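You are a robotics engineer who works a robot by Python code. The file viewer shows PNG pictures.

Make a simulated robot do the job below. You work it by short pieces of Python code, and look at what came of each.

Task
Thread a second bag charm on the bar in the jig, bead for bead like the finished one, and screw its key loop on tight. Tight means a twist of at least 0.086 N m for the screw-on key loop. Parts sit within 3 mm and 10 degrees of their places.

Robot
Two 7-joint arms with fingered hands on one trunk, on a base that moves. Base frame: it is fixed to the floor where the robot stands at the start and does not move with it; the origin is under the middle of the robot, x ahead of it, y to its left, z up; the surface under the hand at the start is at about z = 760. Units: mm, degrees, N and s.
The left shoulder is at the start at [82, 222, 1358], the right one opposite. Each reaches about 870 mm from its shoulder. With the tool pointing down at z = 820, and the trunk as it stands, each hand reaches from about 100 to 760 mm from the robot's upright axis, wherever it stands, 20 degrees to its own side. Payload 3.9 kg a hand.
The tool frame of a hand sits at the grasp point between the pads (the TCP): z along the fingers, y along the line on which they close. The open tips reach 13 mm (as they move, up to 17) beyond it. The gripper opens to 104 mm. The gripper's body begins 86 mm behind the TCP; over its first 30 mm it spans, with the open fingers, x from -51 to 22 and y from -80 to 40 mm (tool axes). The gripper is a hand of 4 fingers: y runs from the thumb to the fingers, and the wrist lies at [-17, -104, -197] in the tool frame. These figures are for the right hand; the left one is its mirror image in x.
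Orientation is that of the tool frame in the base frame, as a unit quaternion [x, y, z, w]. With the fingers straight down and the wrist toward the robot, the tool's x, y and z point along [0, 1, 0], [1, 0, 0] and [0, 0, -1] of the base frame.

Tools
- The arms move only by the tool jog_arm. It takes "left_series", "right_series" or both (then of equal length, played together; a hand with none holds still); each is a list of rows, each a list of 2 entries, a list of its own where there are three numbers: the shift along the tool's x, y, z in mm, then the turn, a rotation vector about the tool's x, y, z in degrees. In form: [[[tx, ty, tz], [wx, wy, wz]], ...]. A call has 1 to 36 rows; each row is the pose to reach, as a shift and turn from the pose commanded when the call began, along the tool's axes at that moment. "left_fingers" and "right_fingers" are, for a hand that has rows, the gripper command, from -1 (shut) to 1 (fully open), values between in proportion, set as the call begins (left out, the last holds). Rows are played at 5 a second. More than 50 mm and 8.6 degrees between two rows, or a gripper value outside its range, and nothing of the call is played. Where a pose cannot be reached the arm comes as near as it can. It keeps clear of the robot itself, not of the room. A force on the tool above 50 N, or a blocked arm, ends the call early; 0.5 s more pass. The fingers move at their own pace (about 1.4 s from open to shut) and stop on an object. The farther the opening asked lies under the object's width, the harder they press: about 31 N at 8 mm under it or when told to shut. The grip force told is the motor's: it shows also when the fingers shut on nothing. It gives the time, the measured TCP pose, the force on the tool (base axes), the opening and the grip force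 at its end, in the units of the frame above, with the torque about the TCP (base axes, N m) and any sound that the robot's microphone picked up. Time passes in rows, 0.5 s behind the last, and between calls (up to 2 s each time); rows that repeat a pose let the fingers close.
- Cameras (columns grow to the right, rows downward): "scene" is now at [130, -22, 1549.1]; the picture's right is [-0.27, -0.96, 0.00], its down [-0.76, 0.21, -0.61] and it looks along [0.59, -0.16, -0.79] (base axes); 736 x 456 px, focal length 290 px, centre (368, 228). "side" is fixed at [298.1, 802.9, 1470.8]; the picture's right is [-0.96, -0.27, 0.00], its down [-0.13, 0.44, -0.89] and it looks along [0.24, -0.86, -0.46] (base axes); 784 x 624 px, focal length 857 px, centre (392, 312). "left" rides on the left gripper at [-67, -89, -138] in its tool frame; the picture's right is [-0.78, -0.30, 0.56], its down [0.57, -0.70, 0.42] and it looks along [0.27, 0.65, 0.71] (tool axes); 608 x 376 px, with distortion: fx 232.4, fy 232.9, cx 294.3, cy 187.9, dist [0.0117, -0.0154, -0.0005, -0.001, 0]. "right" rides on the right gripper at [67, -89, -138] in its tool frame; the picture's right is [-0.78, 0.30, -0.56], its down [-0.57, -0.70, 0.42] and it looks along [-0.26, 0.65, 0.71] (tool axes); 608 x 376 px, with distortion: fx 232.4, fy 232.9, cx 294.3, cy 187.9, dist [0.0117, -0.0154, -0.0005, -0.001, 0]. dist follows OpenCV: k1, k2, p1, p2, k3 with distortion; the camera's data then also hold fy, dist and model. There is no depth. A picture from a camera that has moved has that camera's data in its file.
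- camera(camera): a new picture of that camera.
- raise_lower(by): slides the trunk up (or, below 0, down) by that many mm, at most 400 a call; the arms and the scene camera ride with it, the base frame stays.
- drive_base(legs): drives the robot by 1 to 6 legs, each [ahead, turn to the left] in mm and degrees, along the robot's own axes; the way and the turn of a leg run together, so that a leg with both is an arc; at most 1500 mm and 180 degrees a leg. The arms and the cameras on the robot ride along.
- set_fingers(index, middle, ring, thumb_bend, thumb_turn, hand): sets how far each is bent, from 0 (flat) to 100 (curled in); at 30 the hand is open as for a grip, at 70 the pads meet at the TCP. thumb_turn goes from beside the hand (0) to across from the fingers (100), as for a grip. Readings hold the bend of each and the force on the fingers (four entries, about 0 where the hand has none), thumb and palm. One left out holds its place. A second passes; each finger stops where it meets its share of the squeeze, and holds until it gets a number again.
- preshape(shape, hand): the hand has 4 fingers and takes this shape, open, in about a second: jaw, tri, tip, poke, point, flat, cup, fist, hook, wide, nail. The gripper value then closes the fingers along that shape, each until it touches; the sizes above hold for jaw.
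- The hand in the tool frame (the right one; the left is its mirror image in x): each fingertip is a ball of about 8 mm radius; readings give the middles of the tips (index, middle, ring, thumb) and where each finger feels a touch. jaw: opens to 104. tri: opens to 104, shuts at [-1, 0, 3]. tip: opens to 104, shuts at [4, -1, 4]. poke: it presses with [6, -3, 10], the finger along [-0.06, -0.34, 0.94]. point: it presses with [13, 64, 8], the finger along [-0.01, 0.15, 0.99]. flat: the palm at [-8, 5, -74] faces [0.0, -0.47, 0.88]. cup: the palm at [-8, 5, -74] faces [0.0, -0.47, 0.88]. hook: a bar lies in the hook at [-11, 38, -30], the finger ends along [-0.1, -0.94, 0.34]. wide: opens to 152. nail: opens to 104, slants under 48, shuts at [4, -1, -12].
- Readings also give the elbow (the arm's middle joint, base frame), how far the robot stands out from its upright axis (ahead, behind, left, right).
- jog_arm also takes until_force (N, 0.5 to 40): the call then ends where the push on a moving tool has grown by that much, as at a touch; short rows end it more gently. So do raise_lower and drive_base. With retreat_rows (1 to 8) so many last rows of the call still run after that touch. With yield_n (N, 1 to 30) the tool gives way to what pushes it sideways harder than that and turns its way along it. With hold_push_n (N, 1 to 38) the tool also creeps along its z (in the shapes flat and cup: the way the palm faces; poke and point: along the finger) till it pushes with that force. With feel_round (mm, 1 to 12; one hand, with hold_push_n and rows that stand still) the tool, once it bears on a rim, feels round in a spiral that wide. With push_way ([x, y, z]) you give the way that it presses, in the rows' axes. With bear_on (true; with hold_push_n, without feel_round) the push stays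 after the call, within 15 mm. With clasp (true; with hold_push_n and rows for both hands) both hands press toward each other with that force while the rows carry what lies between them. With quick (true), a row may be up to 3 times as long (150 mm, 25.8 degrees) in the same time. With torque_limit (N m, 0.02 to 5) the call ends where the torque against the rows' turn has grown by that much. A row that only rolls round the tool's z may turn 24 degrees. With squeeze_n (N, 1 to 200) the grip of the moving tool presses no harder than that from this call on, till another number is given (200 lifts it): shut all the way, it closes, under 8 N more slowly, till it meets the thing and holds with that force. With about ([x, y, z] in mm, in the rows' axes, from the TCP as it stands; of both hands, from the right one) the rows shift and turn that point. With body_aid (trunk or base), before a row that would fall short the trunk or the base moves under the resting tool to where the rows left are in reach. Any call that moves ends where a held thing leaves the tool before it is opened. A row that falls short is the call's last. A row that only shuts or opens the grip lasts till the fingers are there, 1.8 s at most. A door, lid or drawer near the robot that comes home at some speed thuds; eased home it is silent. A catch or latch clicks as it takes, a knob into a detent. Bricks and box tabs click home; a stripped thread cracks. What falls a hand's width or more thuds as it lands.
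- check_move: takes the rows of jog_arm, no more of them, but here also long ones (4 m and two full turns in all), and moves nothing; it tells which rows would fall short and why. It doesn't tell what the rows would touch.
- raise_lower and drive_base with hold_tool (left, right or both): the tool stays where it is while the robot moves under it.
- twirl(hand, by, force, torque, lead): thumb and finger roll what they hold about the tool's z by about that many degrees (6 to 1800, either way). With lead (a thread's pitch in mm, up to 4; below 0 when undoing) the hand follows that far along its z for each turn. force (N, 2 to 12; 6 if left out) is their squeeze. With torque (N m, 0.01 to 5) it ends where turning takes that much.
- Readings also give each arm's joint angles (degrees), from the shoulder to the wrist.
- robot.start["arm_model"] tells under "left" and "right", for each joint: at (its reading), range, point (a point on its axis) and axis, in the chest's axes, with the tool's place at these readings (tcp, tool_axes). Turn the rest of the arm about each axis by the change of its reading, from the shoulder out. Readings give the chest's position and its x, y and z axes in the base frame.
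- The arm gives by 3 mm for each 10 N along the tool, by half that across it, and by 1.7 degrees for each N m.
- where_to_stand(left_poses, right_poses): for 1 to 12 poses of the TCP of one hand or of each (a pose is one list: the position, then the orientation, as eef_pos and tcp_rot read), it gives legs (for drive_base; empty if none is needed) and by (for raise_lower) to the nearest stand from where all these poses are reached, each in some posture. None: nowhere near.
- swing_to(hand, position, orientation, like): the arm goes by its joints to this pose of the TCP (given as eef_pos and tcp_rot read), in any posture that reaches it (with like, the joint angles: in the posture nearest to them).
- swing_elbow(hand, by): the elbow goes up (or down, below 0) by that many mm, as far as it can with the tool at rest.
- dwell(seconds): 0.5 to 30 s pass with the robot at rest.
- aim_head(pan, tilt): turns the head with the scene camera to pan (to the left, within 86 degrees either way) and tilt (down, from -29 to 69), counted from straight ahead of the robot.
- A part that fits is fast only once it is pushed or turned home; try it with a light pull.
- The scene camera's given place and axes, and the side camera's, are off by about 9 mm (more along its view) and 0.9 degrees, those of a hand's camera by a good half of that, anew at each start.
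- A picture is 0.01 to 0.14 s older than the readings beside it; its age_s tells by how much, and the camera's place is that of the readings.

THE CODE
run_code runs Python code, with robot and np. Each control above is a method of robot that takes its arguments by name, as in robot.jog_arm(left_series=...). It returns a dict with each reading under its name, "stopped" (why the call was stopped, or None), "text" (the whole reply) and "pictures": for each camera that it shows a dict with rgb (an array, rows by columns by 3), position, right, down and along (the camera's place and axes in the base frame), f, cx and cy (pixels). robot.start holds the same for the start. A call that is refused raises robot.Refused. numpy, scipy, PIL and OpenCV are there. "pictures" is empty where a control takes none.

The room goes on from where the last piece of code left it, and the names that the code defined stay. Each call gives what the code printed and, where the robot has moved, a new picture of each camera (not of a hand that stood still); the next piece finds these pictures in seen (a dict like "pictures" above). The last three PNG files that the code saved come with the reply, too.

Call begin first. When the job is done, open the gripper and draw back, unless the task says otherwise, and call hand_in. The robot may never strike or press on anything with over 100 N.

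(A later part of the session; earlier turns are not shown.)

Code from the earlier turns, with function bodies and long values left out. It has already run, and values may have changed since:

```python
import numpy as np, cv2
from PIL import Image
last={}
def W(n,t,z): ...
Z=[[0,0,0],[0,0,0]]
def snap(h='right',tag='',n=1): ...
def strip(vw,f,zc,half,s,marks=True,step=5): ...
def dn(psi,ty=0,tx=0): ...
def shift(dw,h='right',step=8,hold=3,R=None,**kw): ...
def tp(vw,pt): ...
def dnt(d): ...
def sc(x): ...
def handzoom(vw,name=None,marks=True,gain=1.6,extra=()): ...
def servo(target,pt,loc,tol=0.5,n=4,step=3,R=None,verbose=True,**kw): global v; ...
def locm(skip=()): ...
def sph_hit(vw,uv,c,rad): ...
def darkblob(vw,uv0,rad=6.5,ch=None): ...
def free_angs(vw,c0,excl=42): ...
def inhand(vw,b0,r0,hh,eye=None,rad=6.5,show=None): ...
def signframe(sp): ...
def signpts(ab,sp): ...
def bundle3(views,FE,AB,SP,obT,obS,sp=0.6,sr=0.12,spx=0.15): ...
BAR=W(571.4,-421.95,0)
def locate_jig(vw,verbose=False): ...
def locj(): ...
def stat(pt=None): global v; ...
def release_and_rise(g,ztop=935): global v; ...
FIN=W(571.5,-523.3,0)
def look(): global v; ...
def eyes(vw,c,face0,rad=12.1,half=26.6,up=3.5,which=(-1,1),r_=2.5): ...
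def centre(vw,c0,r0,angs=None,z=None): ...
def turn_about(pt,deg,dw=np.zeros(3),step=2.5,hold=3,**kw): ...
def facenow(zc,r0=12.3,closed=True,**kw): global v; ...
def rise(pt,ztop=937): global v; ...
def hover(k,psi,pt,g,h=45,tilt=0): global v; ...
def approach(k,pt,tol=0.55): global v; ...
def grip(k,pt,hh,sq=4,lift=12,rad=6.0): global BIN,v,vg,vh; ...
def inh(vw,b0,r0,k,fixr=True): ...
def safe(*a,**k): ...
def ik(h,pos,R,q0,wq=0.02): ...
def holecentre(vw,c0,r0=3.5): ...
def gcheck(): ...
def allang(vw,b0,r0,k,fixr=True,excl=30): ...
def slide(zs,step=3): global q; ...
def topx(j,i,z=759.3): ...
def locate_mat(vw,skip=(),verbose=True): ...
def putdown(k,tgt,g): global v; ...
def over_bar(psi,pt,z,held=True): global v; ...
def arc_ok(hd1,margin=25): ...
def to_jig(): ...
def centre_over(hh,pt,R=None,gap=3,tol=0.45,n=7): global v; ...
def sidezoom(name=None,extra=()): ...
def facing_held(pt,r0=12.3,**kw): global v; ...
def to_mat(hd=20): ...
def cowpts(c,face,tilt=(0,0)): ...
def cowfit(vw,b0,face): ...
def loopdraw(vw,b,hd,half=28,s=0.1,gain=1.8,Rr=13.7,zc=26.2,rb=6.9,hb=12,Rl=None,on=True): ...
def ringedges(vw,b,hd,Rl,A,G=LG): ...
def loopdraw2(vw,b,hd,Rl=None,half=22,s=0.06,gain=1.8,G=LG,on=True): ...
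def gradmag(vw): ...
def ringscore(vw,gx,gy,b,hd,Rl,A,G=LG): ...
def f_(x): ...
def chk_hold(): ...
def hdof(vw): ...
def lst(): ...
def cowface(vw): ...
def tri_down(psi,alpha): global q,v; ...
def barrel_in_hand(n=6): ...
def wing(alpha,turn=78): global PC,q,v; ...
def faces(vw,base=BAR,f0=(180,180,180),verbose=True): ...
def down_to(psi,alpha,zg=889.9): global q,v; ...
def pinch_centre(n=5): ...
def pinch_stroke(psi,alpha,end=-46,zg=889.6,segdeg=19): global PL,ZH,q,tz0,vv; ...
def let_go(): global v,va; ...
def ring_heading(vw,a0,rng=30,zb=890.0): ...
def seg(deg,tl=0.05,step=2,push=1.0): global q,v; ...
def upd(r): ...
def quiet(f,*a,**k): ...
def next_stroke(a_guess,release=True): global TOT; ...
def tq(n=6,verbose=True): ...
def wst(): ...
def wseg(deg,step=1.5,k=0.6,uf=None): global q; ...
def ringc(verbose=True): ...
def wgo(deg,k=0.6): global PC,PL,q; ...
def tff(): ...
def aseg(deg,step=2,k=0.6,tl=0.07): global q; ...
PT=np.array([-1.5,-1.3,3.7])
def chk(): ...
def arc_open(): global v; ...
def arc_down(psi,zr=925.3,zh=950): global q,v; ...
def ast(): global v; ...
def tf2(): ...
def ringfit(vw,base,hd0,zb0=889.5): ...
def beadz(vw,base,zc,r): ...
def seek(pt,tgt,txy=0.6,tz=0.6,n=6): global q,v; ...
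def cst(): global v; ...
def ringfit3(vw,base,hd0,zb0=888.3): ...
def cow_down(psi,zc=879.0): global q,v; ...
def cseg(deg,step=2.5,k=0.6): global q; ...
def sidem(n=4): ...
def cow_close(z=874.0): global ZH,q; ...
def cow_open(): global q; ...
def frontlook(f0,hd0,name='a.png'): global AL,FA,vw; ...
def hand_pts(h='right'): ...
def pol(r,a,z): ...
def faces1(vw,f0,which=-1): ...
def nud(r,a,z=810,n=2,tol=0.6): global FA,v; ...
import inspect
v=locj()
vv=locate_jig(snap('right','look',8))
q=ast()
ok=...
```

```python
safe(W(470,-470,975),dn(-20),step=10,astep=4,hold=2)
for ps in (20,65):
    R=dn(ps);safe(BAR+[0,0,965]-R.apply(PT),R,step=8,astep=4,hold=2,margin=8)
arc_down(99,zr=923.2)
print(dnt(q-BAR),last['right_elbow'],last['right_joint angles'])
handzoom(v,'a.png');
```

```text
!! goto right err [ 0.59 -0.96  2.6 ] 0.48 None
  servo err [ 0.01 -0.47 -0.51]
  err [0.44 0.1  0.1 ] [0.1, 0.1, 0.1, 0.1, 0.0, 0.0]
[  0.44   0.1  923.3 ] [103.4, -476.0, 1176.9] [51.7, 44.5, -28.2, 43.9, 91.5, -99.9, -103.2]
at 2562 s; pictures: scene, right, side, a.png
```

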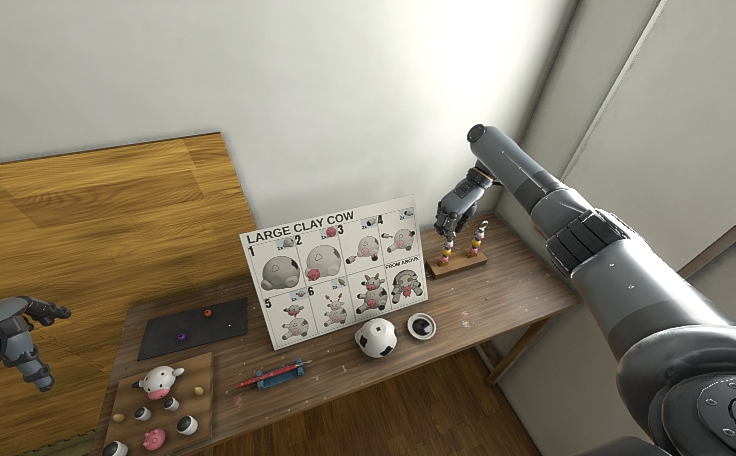

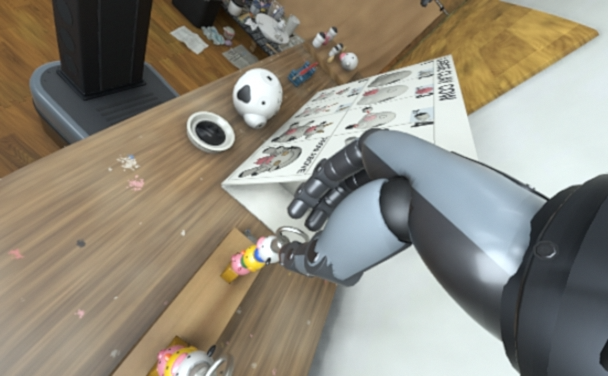

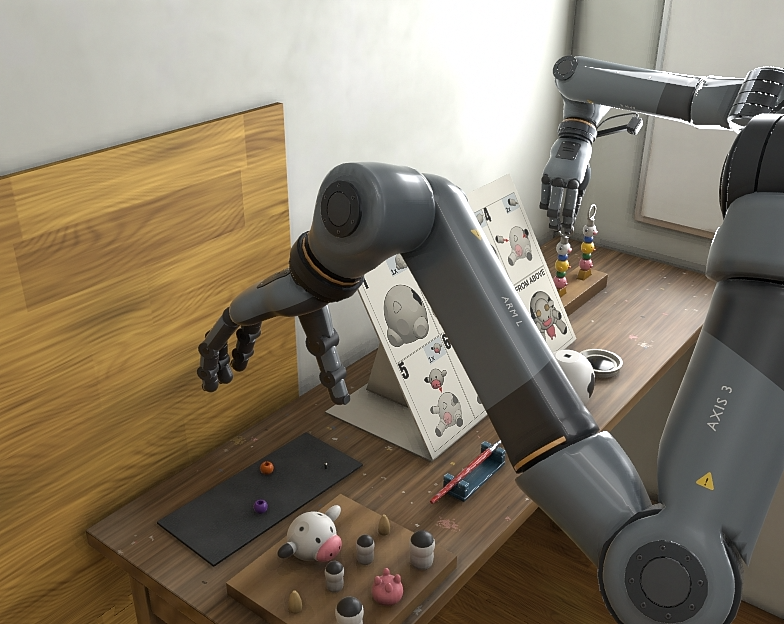

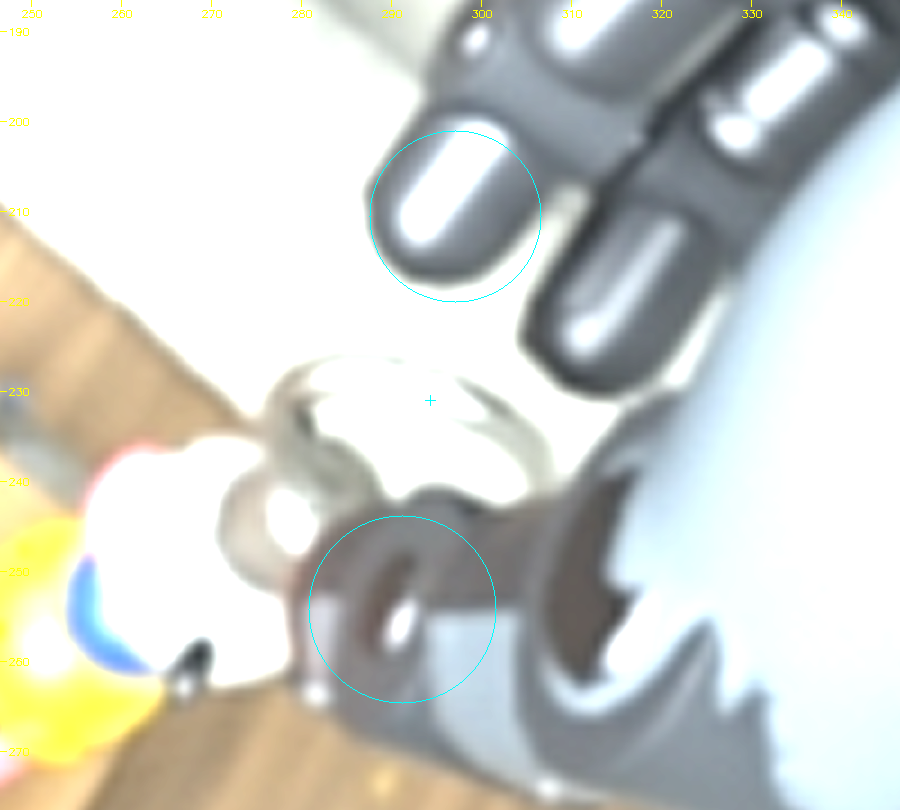

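```python
PL=PT.copy()
t0,_=tq(12)
r=upd(robot.jog_arm(right_series=[Z]*10,right_fingers=-1,squeeze_n=17))
q=ast();ZH=q[2]-0.3
for d in (-12,-12,-10,-8):
    r=aseg(d,step=3,tl=0.17)
    if r['stopped'] or np.abs(last['right_force']).max()>4: break
tq(6)
handzoom(v,'a.png');
```

```text
Tz 0.0134 +- 0.0052 Txy [0. 0.] F [-0.08  0.08  0.05] ff [0.0, 0.1] 0.0 touch None
psi 99.0 off [  0.6  -0.1 922.8] F [0.16, 0.37, -0.06] ff 8.9 7.8 16.5 Tff -0.001 Tz 0.0  
psi 87.1 off [  0.1  -0.4 923.1] F [0.81, 0.32, 0.08] ff 6.7 9.7 16.3 Tff 0.0708 Tz 0.06  
psi 74.9 off [  0.9  -0.9 922.4] F [0.78, 0.06, 0.14] ff 5.8 11.4 15.5 Tff 0.0997 Tz 0.08  
psi 65.1 off [  0.7   0.3 923.4] F [1.06, 0.08, -0.33] ff 5.1 11.8 15.3 Tff 0.0814 Tz 0.07  
psi 57.1 off [ -0.3   0.  923.3] F [1.13, -0.11, -0.18] ff 3.9 13.7 15.8 Tff 0.1255 Tz 0.11  
   Tz 0.0777 +- 0.0073 Txy [ 0.01 -0.15] F [ 1.19  0.1  -0.02] ff [3.6, 13.4] 15.6 touch [[8.2, 0.1, -1.8], [-9.6, 3.2, 4.2], None, [0.3, -1.9, -2.5]]
at 2581 s; pictures: scene, right, side, a.png
```

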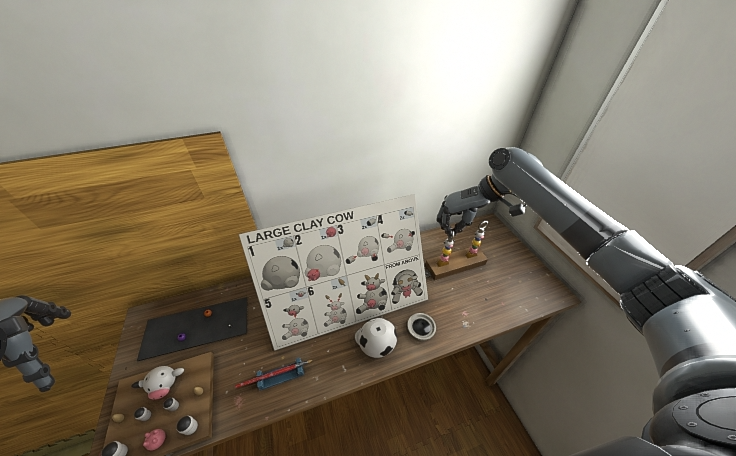

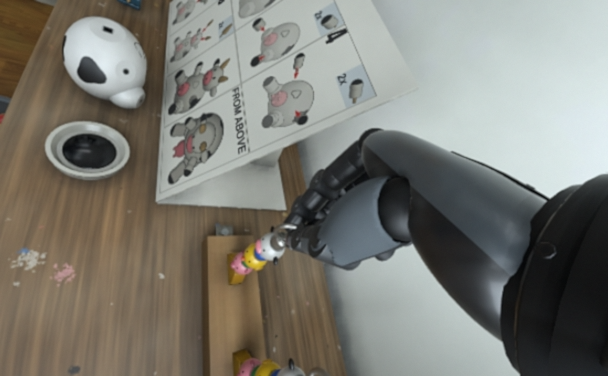

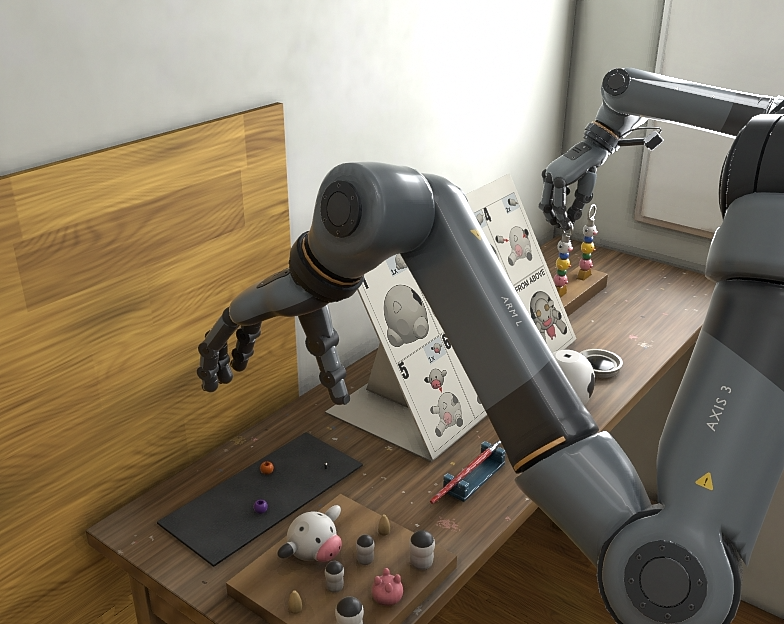

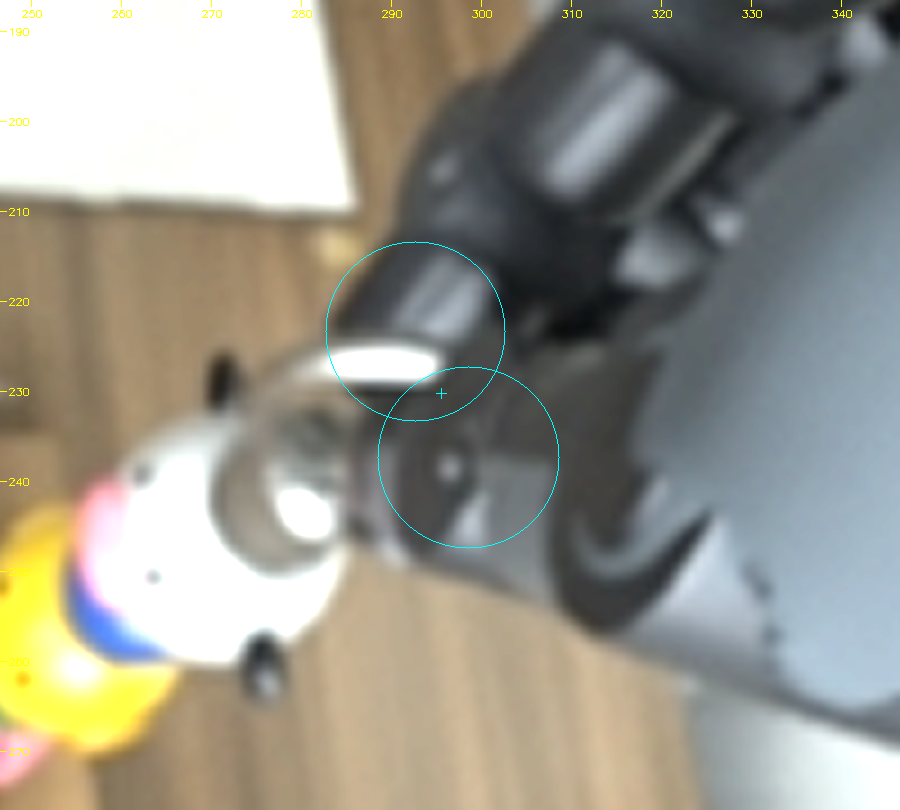

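```python
for d in (-5,-5,-4):
    r=aseg(d,step=2,tl=0.10)
    tz,F=tq(8)
    if r['stopped'] or np.abs(F).max()>4 or tz>0.135: break
handzoom(v,'a.png');
```

```text
psi 51.8 off [ -0.4  -0.7 921.4] F [-0.07, -0.59, -0.02] ff 9.6 6.1 10.8 Tff -0.0429 Tz -0.04  
   Tz -0.0587 +- 0.0064 Txy [-0.06  0.02] F [-0.16 -0.62  0.07] ff [16.2, 15.7] 22.9 touch [[6.1, 5.4, -4.5], [-5.6, 1.5, 1.0], None, [-0.8, 1.1, -1.0]]
psi 46.8 off [ -0.6   0.5 922.8] F [0.11, -0.22, 0.4] ff 12.7 11.8 19.3 Tff -0.0197 Tz -0.02  
   Tz -0.0376 +- 0.0064 Txy [-0.04 -0.02] F [-0.02 -0.35  0.03] ff [12.2, 0.4] 19.5 touch [[4.7, 6.5, -4.6], [-5.2, 10.1, -4.5], None, [-0.9, 2.5, -2.0]]
psi 42.8 off [ -0.1   0.3 923. ] F [0.02, -0.24, -0.02] ff 12.1 0.9 20.8 Tff -0.079 Tz -0.02  
   Tz -0.0186 +- 0.0064 Txy [-0.02  0.  ] F [-0.15 -0.16 -0.06] ff [10.1, 1.7] 19.2 touch [[5.3, 6.6, -3.1], [-4.6, 10.0, -5.1], None, [-1.7, 0.8, -1.3]]
at 2597 s; pictures: scene, right, side, a.png
```

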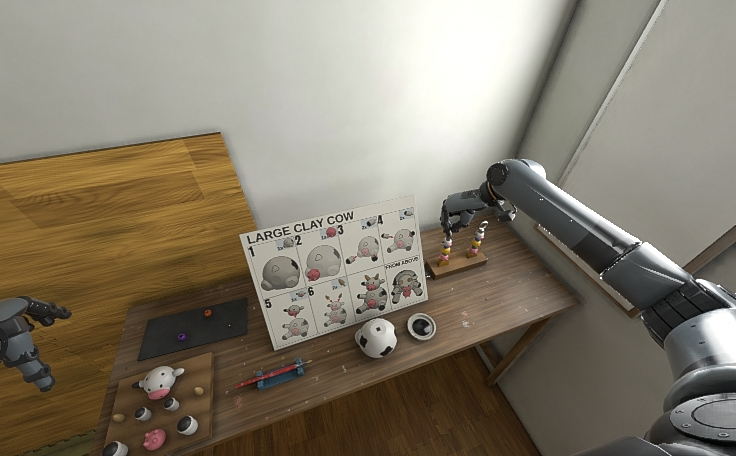

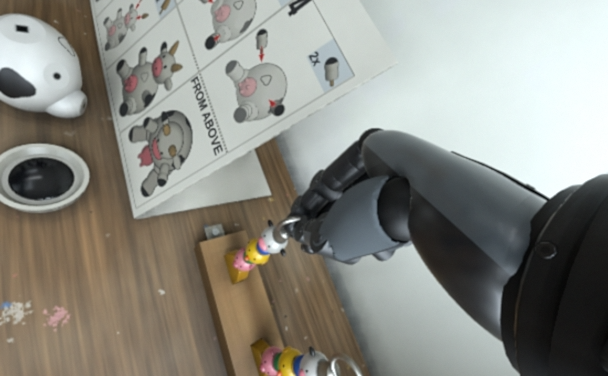

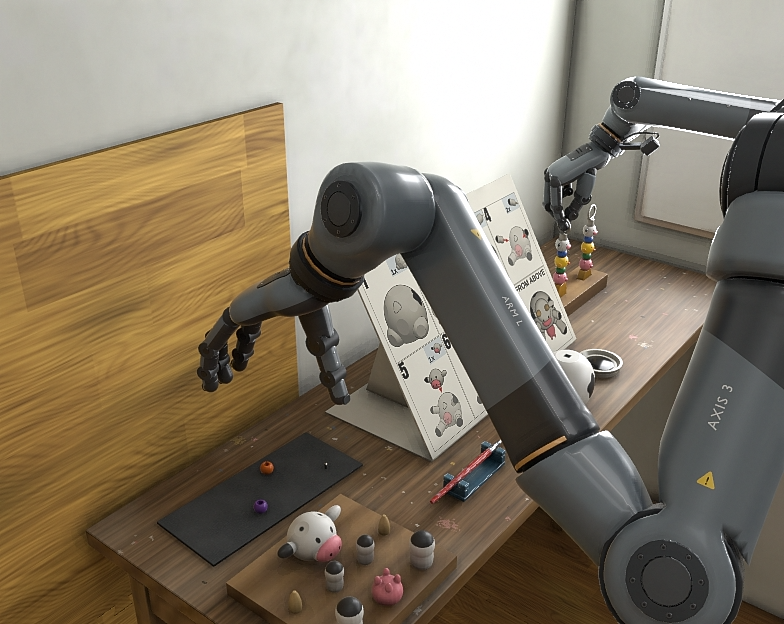

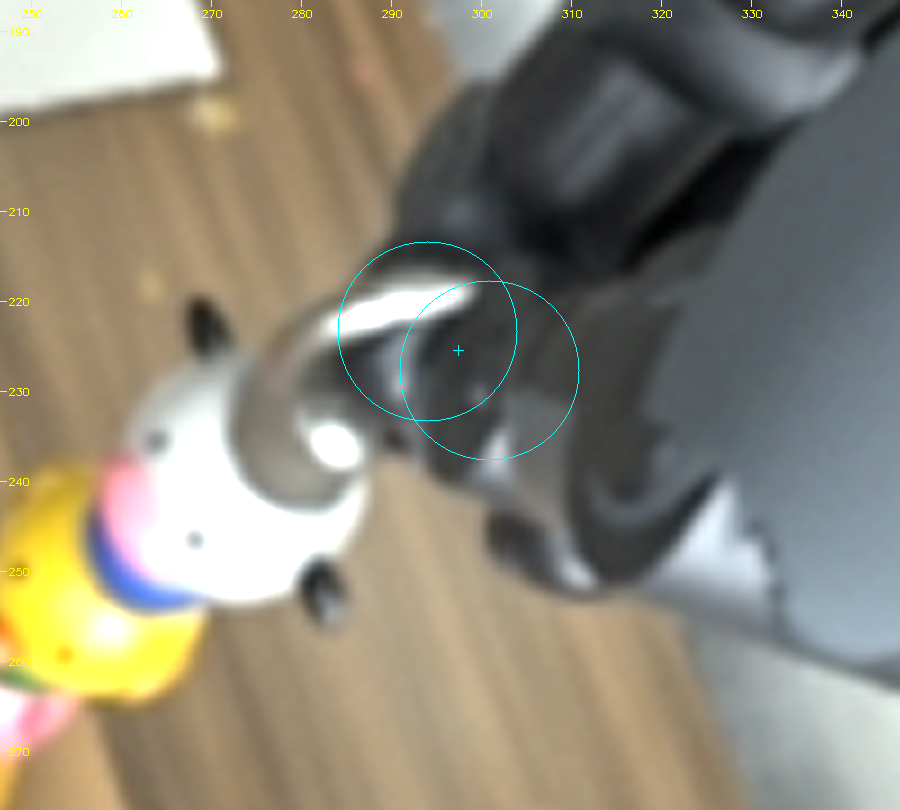

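```python
print(last['text'][-600:])
print(last['right_fingertips'])
r=upd(robot.jog_arm(right_series=[Z]*10,right_fingers=-0.6,squeeze_n=17));print(r['stopped'],r['text'][-200:])
v=locj();print(last['right_fingertips'],last['right_finger forces'],last['right_force'],dnt(tp(v,PT)-BAR))
handzoom(v,'a.png',gain=1.2);
```

```text
er forces: [10.1, 1.7, 0.1, 0.0, 19.2, 0.1]
right_fingertips: [[6.8, 3.4, 3.2], [-11.0, -4.9, -1.4], [-29.2, -3.6, -65.1], [0.0, 3.0, 0.0]]
right_touch: [[5.3, 6.6, -3.1], [-4.6, 10.0, -5.1], -, [-1.7, 0.8, -1.3]]
right_joint angles: [24.1, 58.5, -20.1, 85.6, 84.5, -63.1, -39.4]
right_elbow: [-34.9, -492.0, 1142.7]
trunk travel left (down, up): [-723.0, 217.0]
robot x, y, heading: [0.6, -1.4, -27.3]
stands out: [664.0, 240.0, 472.0, 529.0]
chest position: [-0.0, 1.7, 1269.9]
chest axes: [[0.8896, -0.4567, -0.0002], [0.4567, 0.8896, 0.0001], [0.0001, -0.0002, 1.0]]
head pan, tilt: [-14.9, 44.9]
[[6.8, 3.4, 3.2], [-11.0, -4.9, -1.4], [-29.2, -3.6, -65.1], [0.0, 3.0, 0.0]]
None 27.3]
stands out: [664.0, 240.0, 472.0, 529.0]
chest position: [-0.0, 1.8, 1269.9]
chest axes: [[0.8896, -0.4567, -0.0002], [0.4567, 0.8896, 0.0], [0.0001, -0.0001, 1.0]]
head pan, tilt: [-14.9, 44.9]
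[[7.5, 19.3, 4.0], [-10.5, 18.4, 3.8], [-30.0, -7.1, -54.2], [0.8, -18.7, 2.2]] [0.0, 0.0, 0.1, 0.0, 0.0, 0.0] [0.4, -0.1, 0.6] [ -0.1    0.04 921.68]
at 2601 s; pictures: scene, right, side, a.png
```

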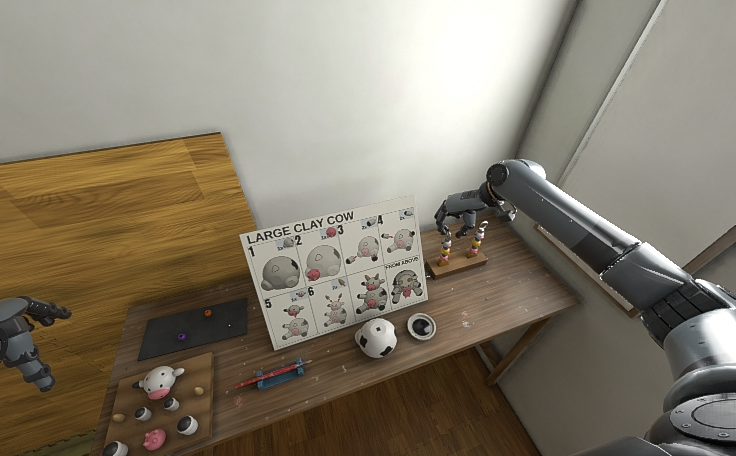

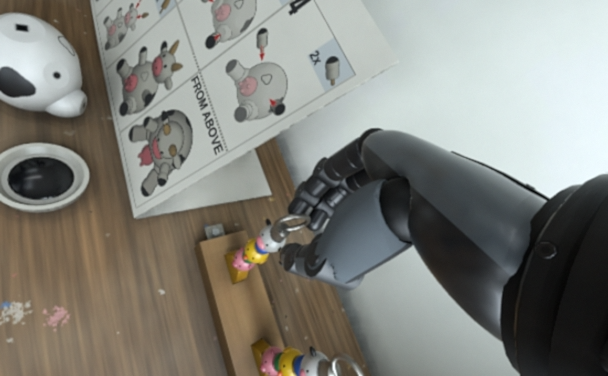

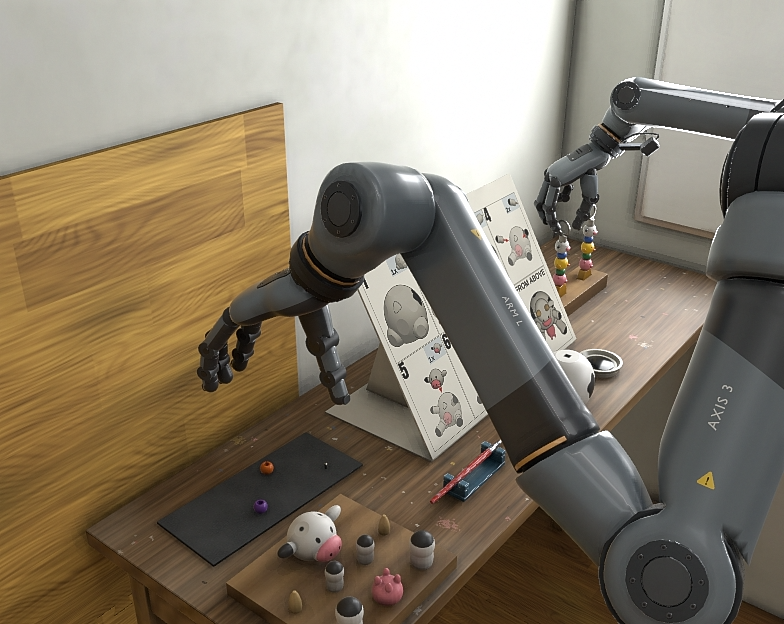

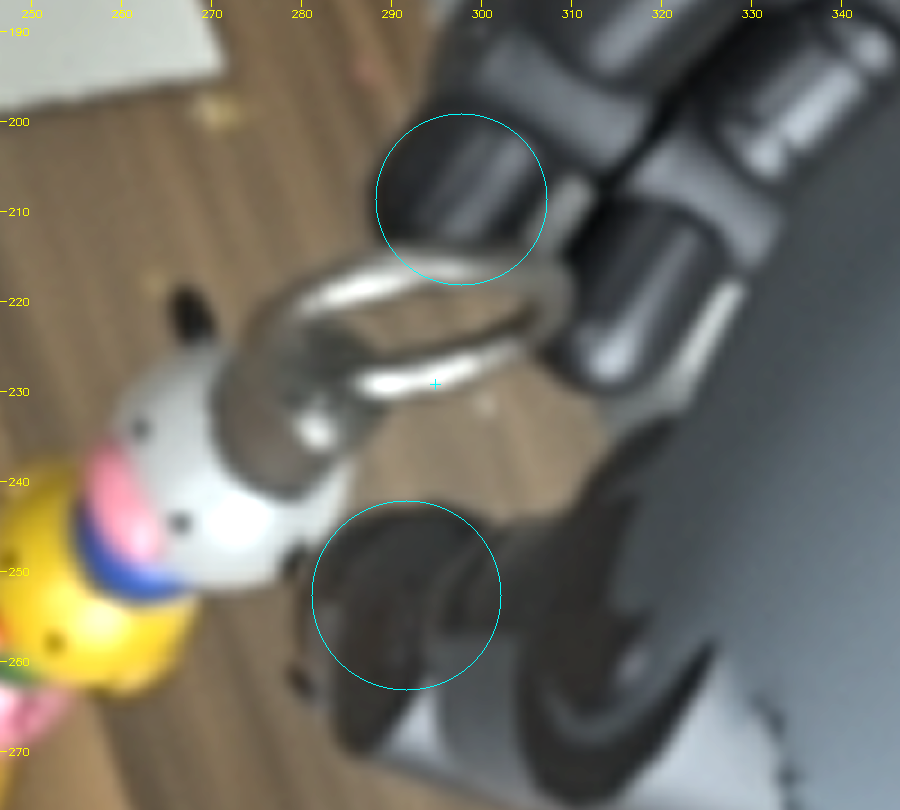

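```python
upd(robot.dwell(seconds=1.5))
vv=locate_jig(snap('right','look',8))
Image.fromarray(np.hstack([strip(vv,BAR,850,(200,620),0.14),strip(vv,FIN,850,(200,620),0.14)])).save('a.png')
try: sidezoom('b.png')
except Exception as e: print(e)
print(last['right_mean force'],last['right_finger forces'])
```

```text
[0.07, 0.03, -0.08] [0.1, 0.0, 0.0, 0.0, 0.0, 0.0]
at 2603 s; pictures: scene, side, a.png, b.png
```

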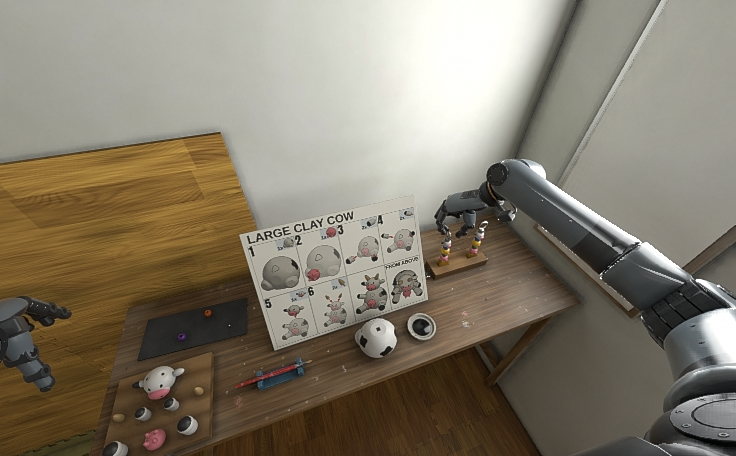

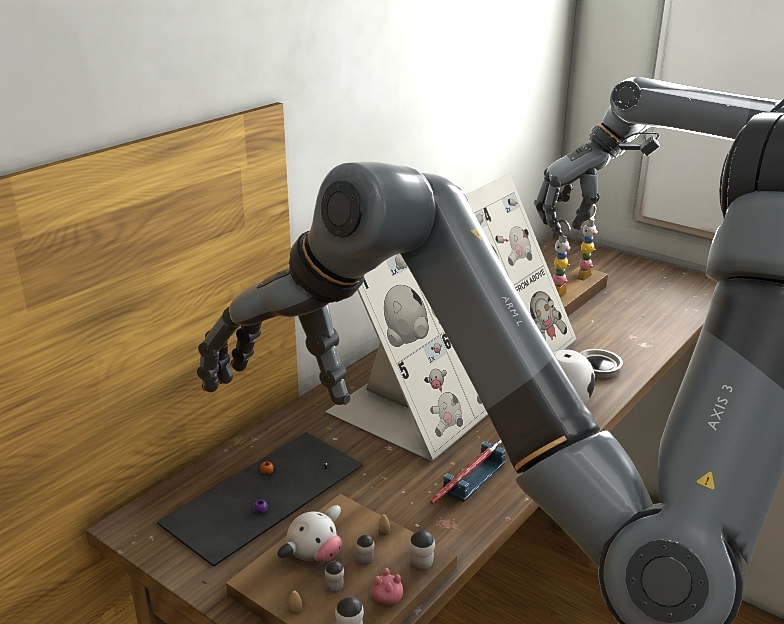

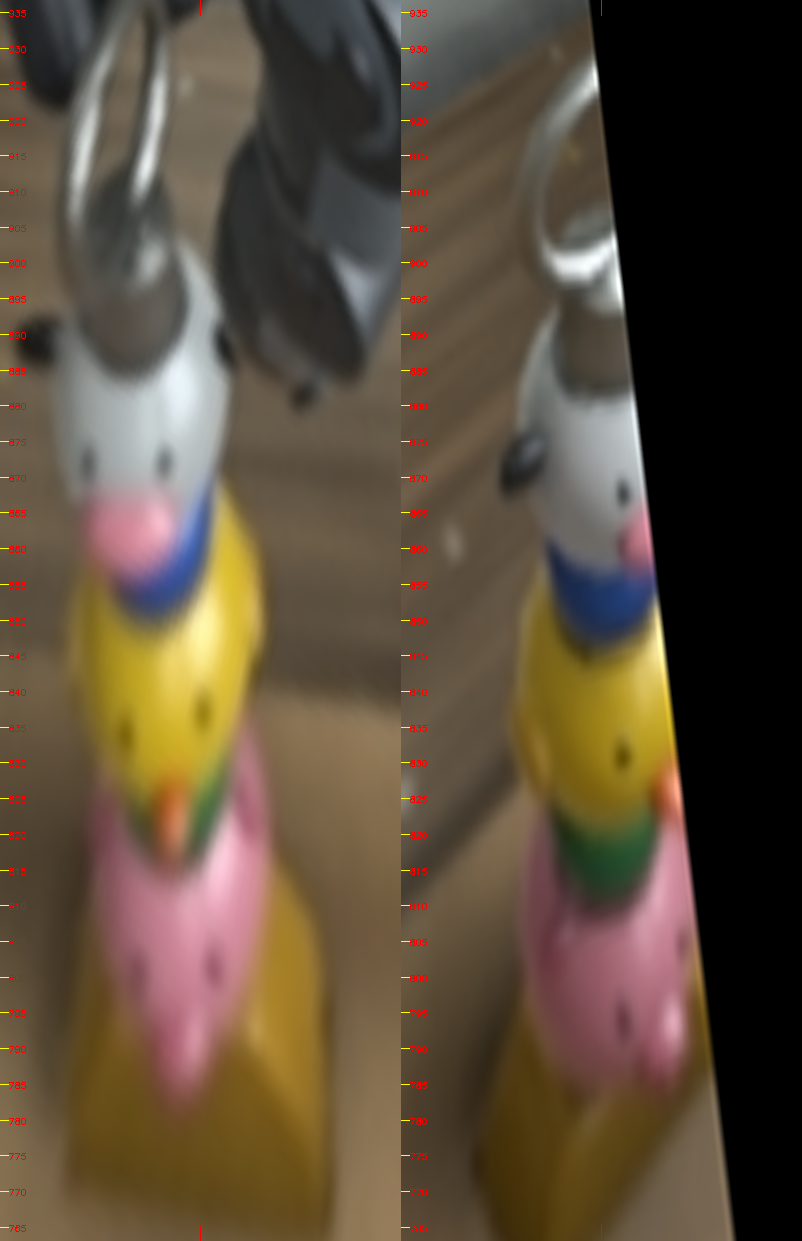

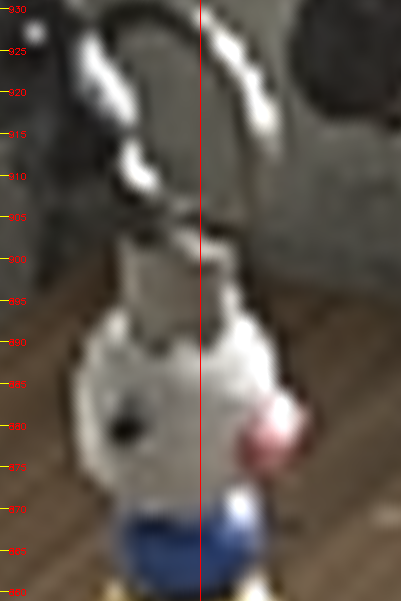

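```python
def bst():
    global v
    v=locate_jig(snap('right','j',3))
    print('hand',dnt(tp(v,PT)-BAR).round(1),'F',last.get('right_mean force'),'ff',last['right_finger forces'],last.get('right_touch'),last['stopped'] or '')
    return strip(v,BAR,860,(130,400),0.2)
ims=[bst()]
dW=W(-3.5,-10,0)-W(0,0,0)
for i in range(3):
    r=shift(dW/3,step=1.2,until_force=1.5)
    ims.append(bst())
    if r['stopped']: break
Image.fromarray(np.hstack(ims)).save('a.png');sidezoom('b.png');
```

```text
hand [ -0.   -0.  922.3] F [0.07, 0.03, -0.08] ff [0.1, 0.0, 0.0, 0.0, 0.0, 0.0] None 
hand [ -1.   -3.6 921.9] F [-0.1, 0.04, 0.15] ff [0.1, 0.0, 0.0, 0.0, 0.0, 0.0] None 
hand [ -2.9  -6.6 922.8] F [-0.18, 0.15, 0.6] ff [0.1, 0.0, 0.0, 0.0, 0.0, 0.1] None 
hand [ -4.1 -11.  923.3] F [-0.15, -0.06, -0.18] ff [0.0, 0.1, 0.0, 0.1, 0.0, 0.1] None
at 2607 s; pictures: scene, right, side, a.png, b.png
```

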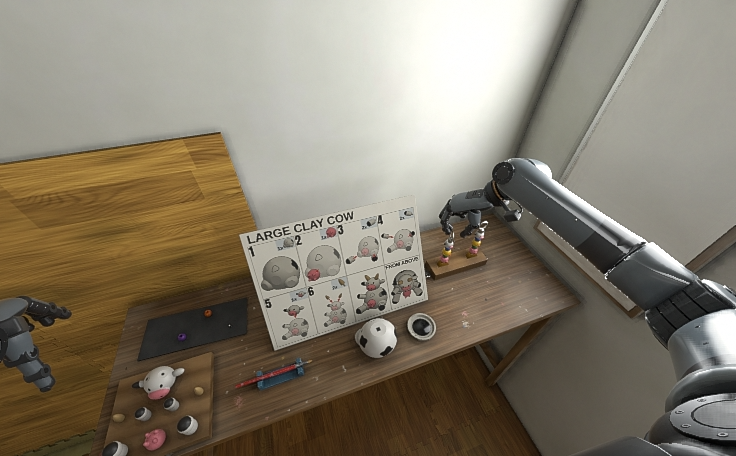

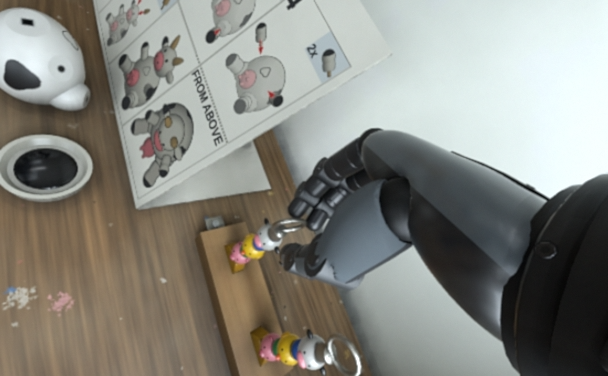

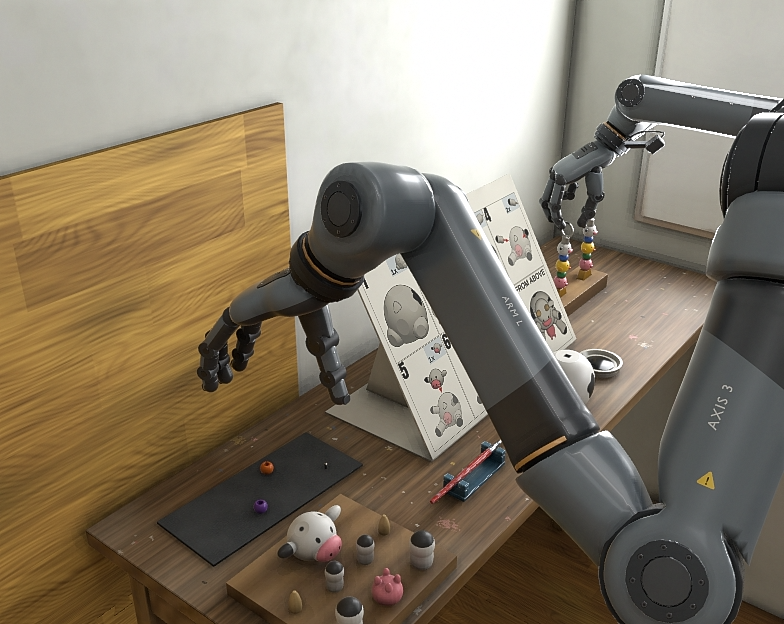

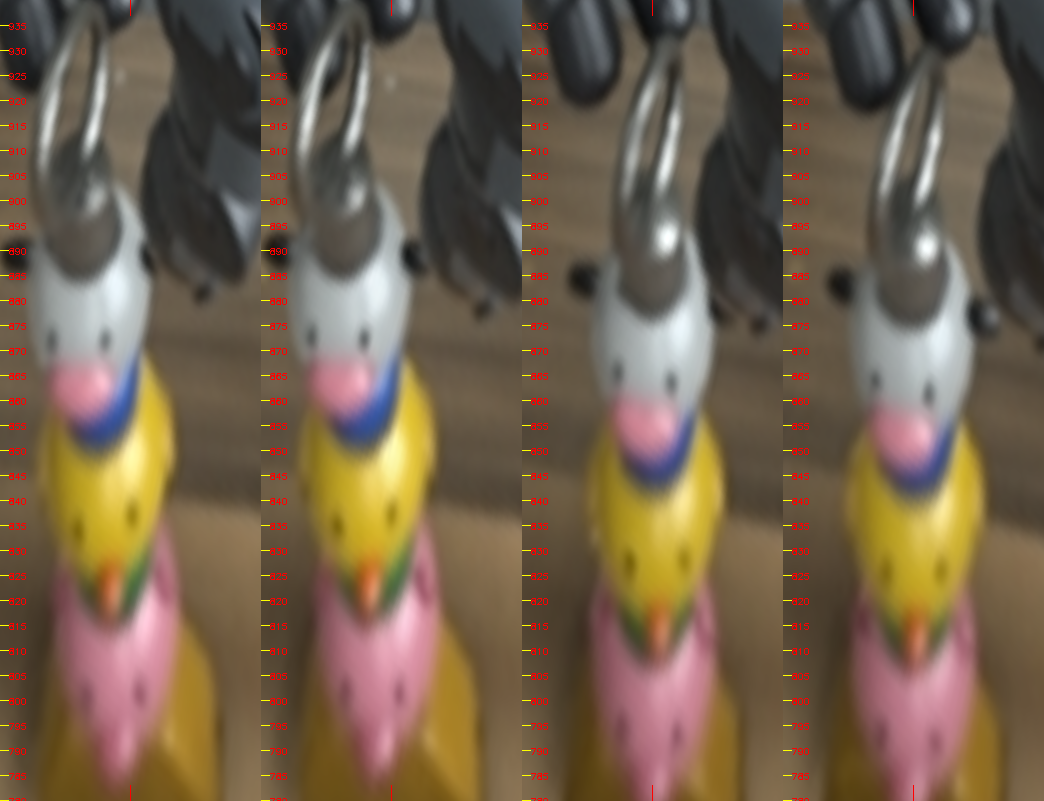

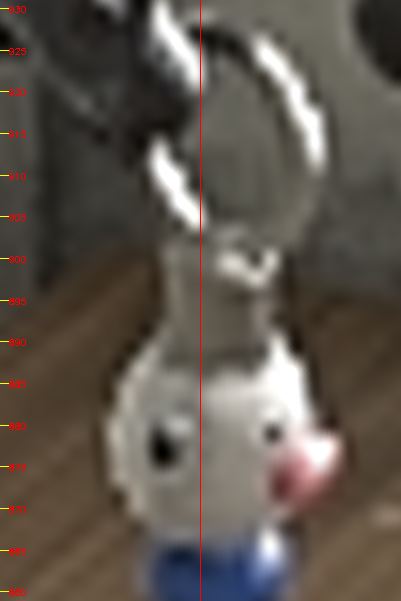

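```python
r=shift(BAR+[0,0,924]-tp(v,PT),step=2,until_force=1.5);v=locj()
rise(PT,960)
R=dn(10);safe(BAR+[0,0,968]-R.apply(PT),R,step=8,astep=4,hold=2,margin=8)
frontlook((180,180,168),150)
```

```text
risen [ -0.16  -0.89 960.8 ]
!! goto right err [-1.71  2.68  0.3 ] 0.31 None
!! goto right err [ 2.31 -1.53  1.7 ] 0.24 None
!! goto right err [-2.27  2.68 -0.2 ] 0.18 None
pig az 176 side off 0.28 [(183.7, 4.5), (184.0, 4.9)]
chick az 176 side off 1.28 [(187.5, 3.7), (184.4, 4.3)]
cow az 176 side off 0.09 [(154.4, -0.1), (179.6, 3.5)]
faces [183.8 186.  167. ] ring [  0.05 887.95 163.42] [(0.22, 813.67), (0.74, 845.79), (0.08, 879.1)] elbow [-172.5, -438.0, 1115.6]
at 2617 s; pictures: scene, right, side, a.png
```

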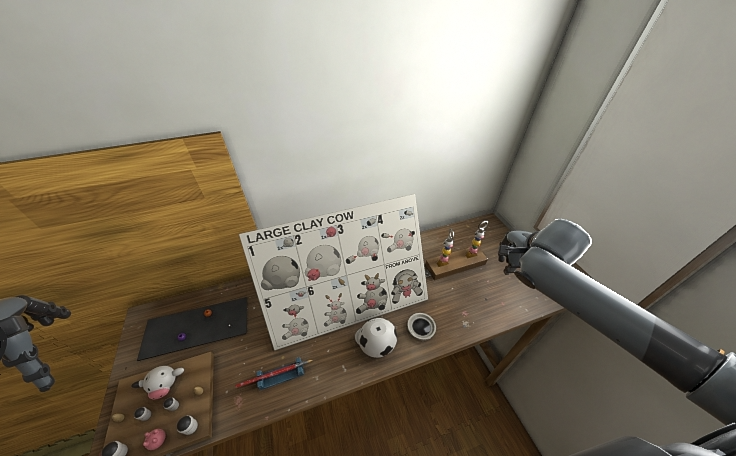

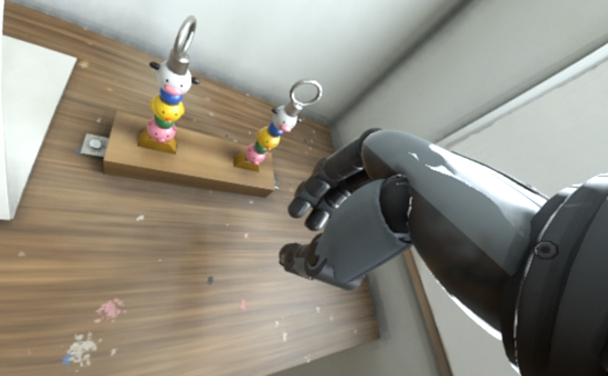

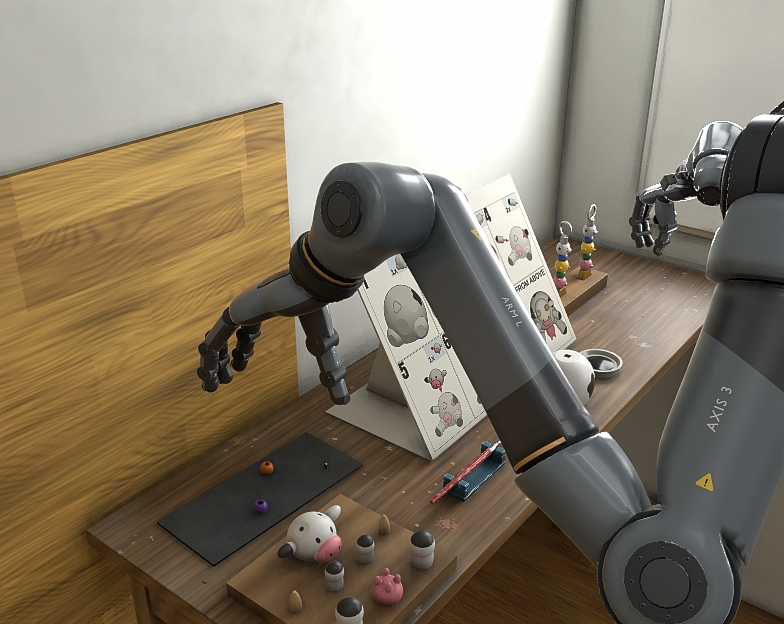

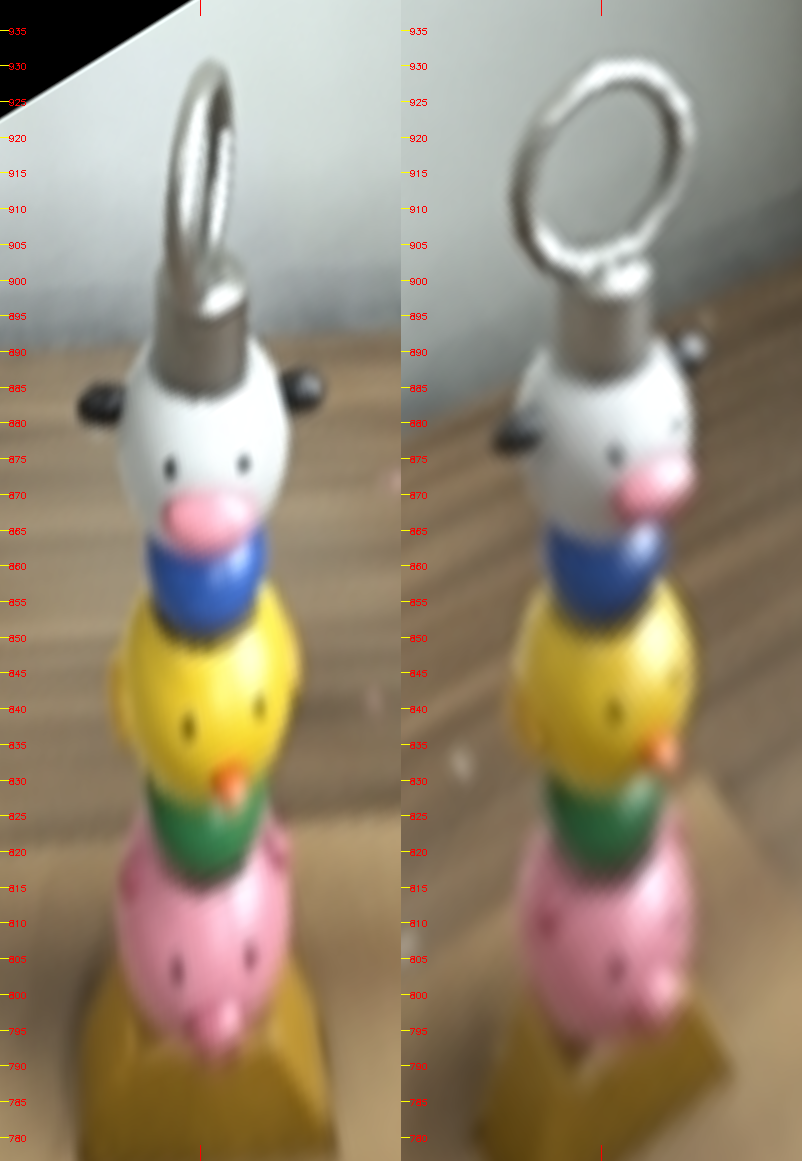

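```python
safe(W(470,-470,975),dn(-20),step=10,astep=4,hold=2)
for ps in (20,60):
    R=dn(ps);safe(BAR+[0,0,965]-R.apply(PT),R,step=8,astep=4,hold=2,margin=8)
arc_down(73,zr=924.0)
print(dnt(q-BAR))
t0,_=tq(12)
v=locj();print(dnt(tp(v,PT)-BAR))
handzoom(v,'a.png',gain=1.2);
```

```text
!! goto right err [ 0.39 -3.36 -0.3 ] 0.15 None
  servo err [-0.17 -0.29 -0.37]
  err [ 0.59 -0.82  0.78] [0.0, 0.0, 0.1, 0.0, 0.0, 0.0]
  err [ 0.03 -0.13  0.45] [0.0, 0.0, 0.1, 0.1, 0.1, 0.0]
[  0.03  -0.13 924.45]
   Tz -0.0042 +- 0.0052 Txy [ 0.01 -0.  ] F [ 0.03 -0.09 -0.12] ff [0.1, 0.0] 0.0 touch None
[  0.35   0.37 924.32]
at 2638 s; pictures: scene, right, side, a.png
```

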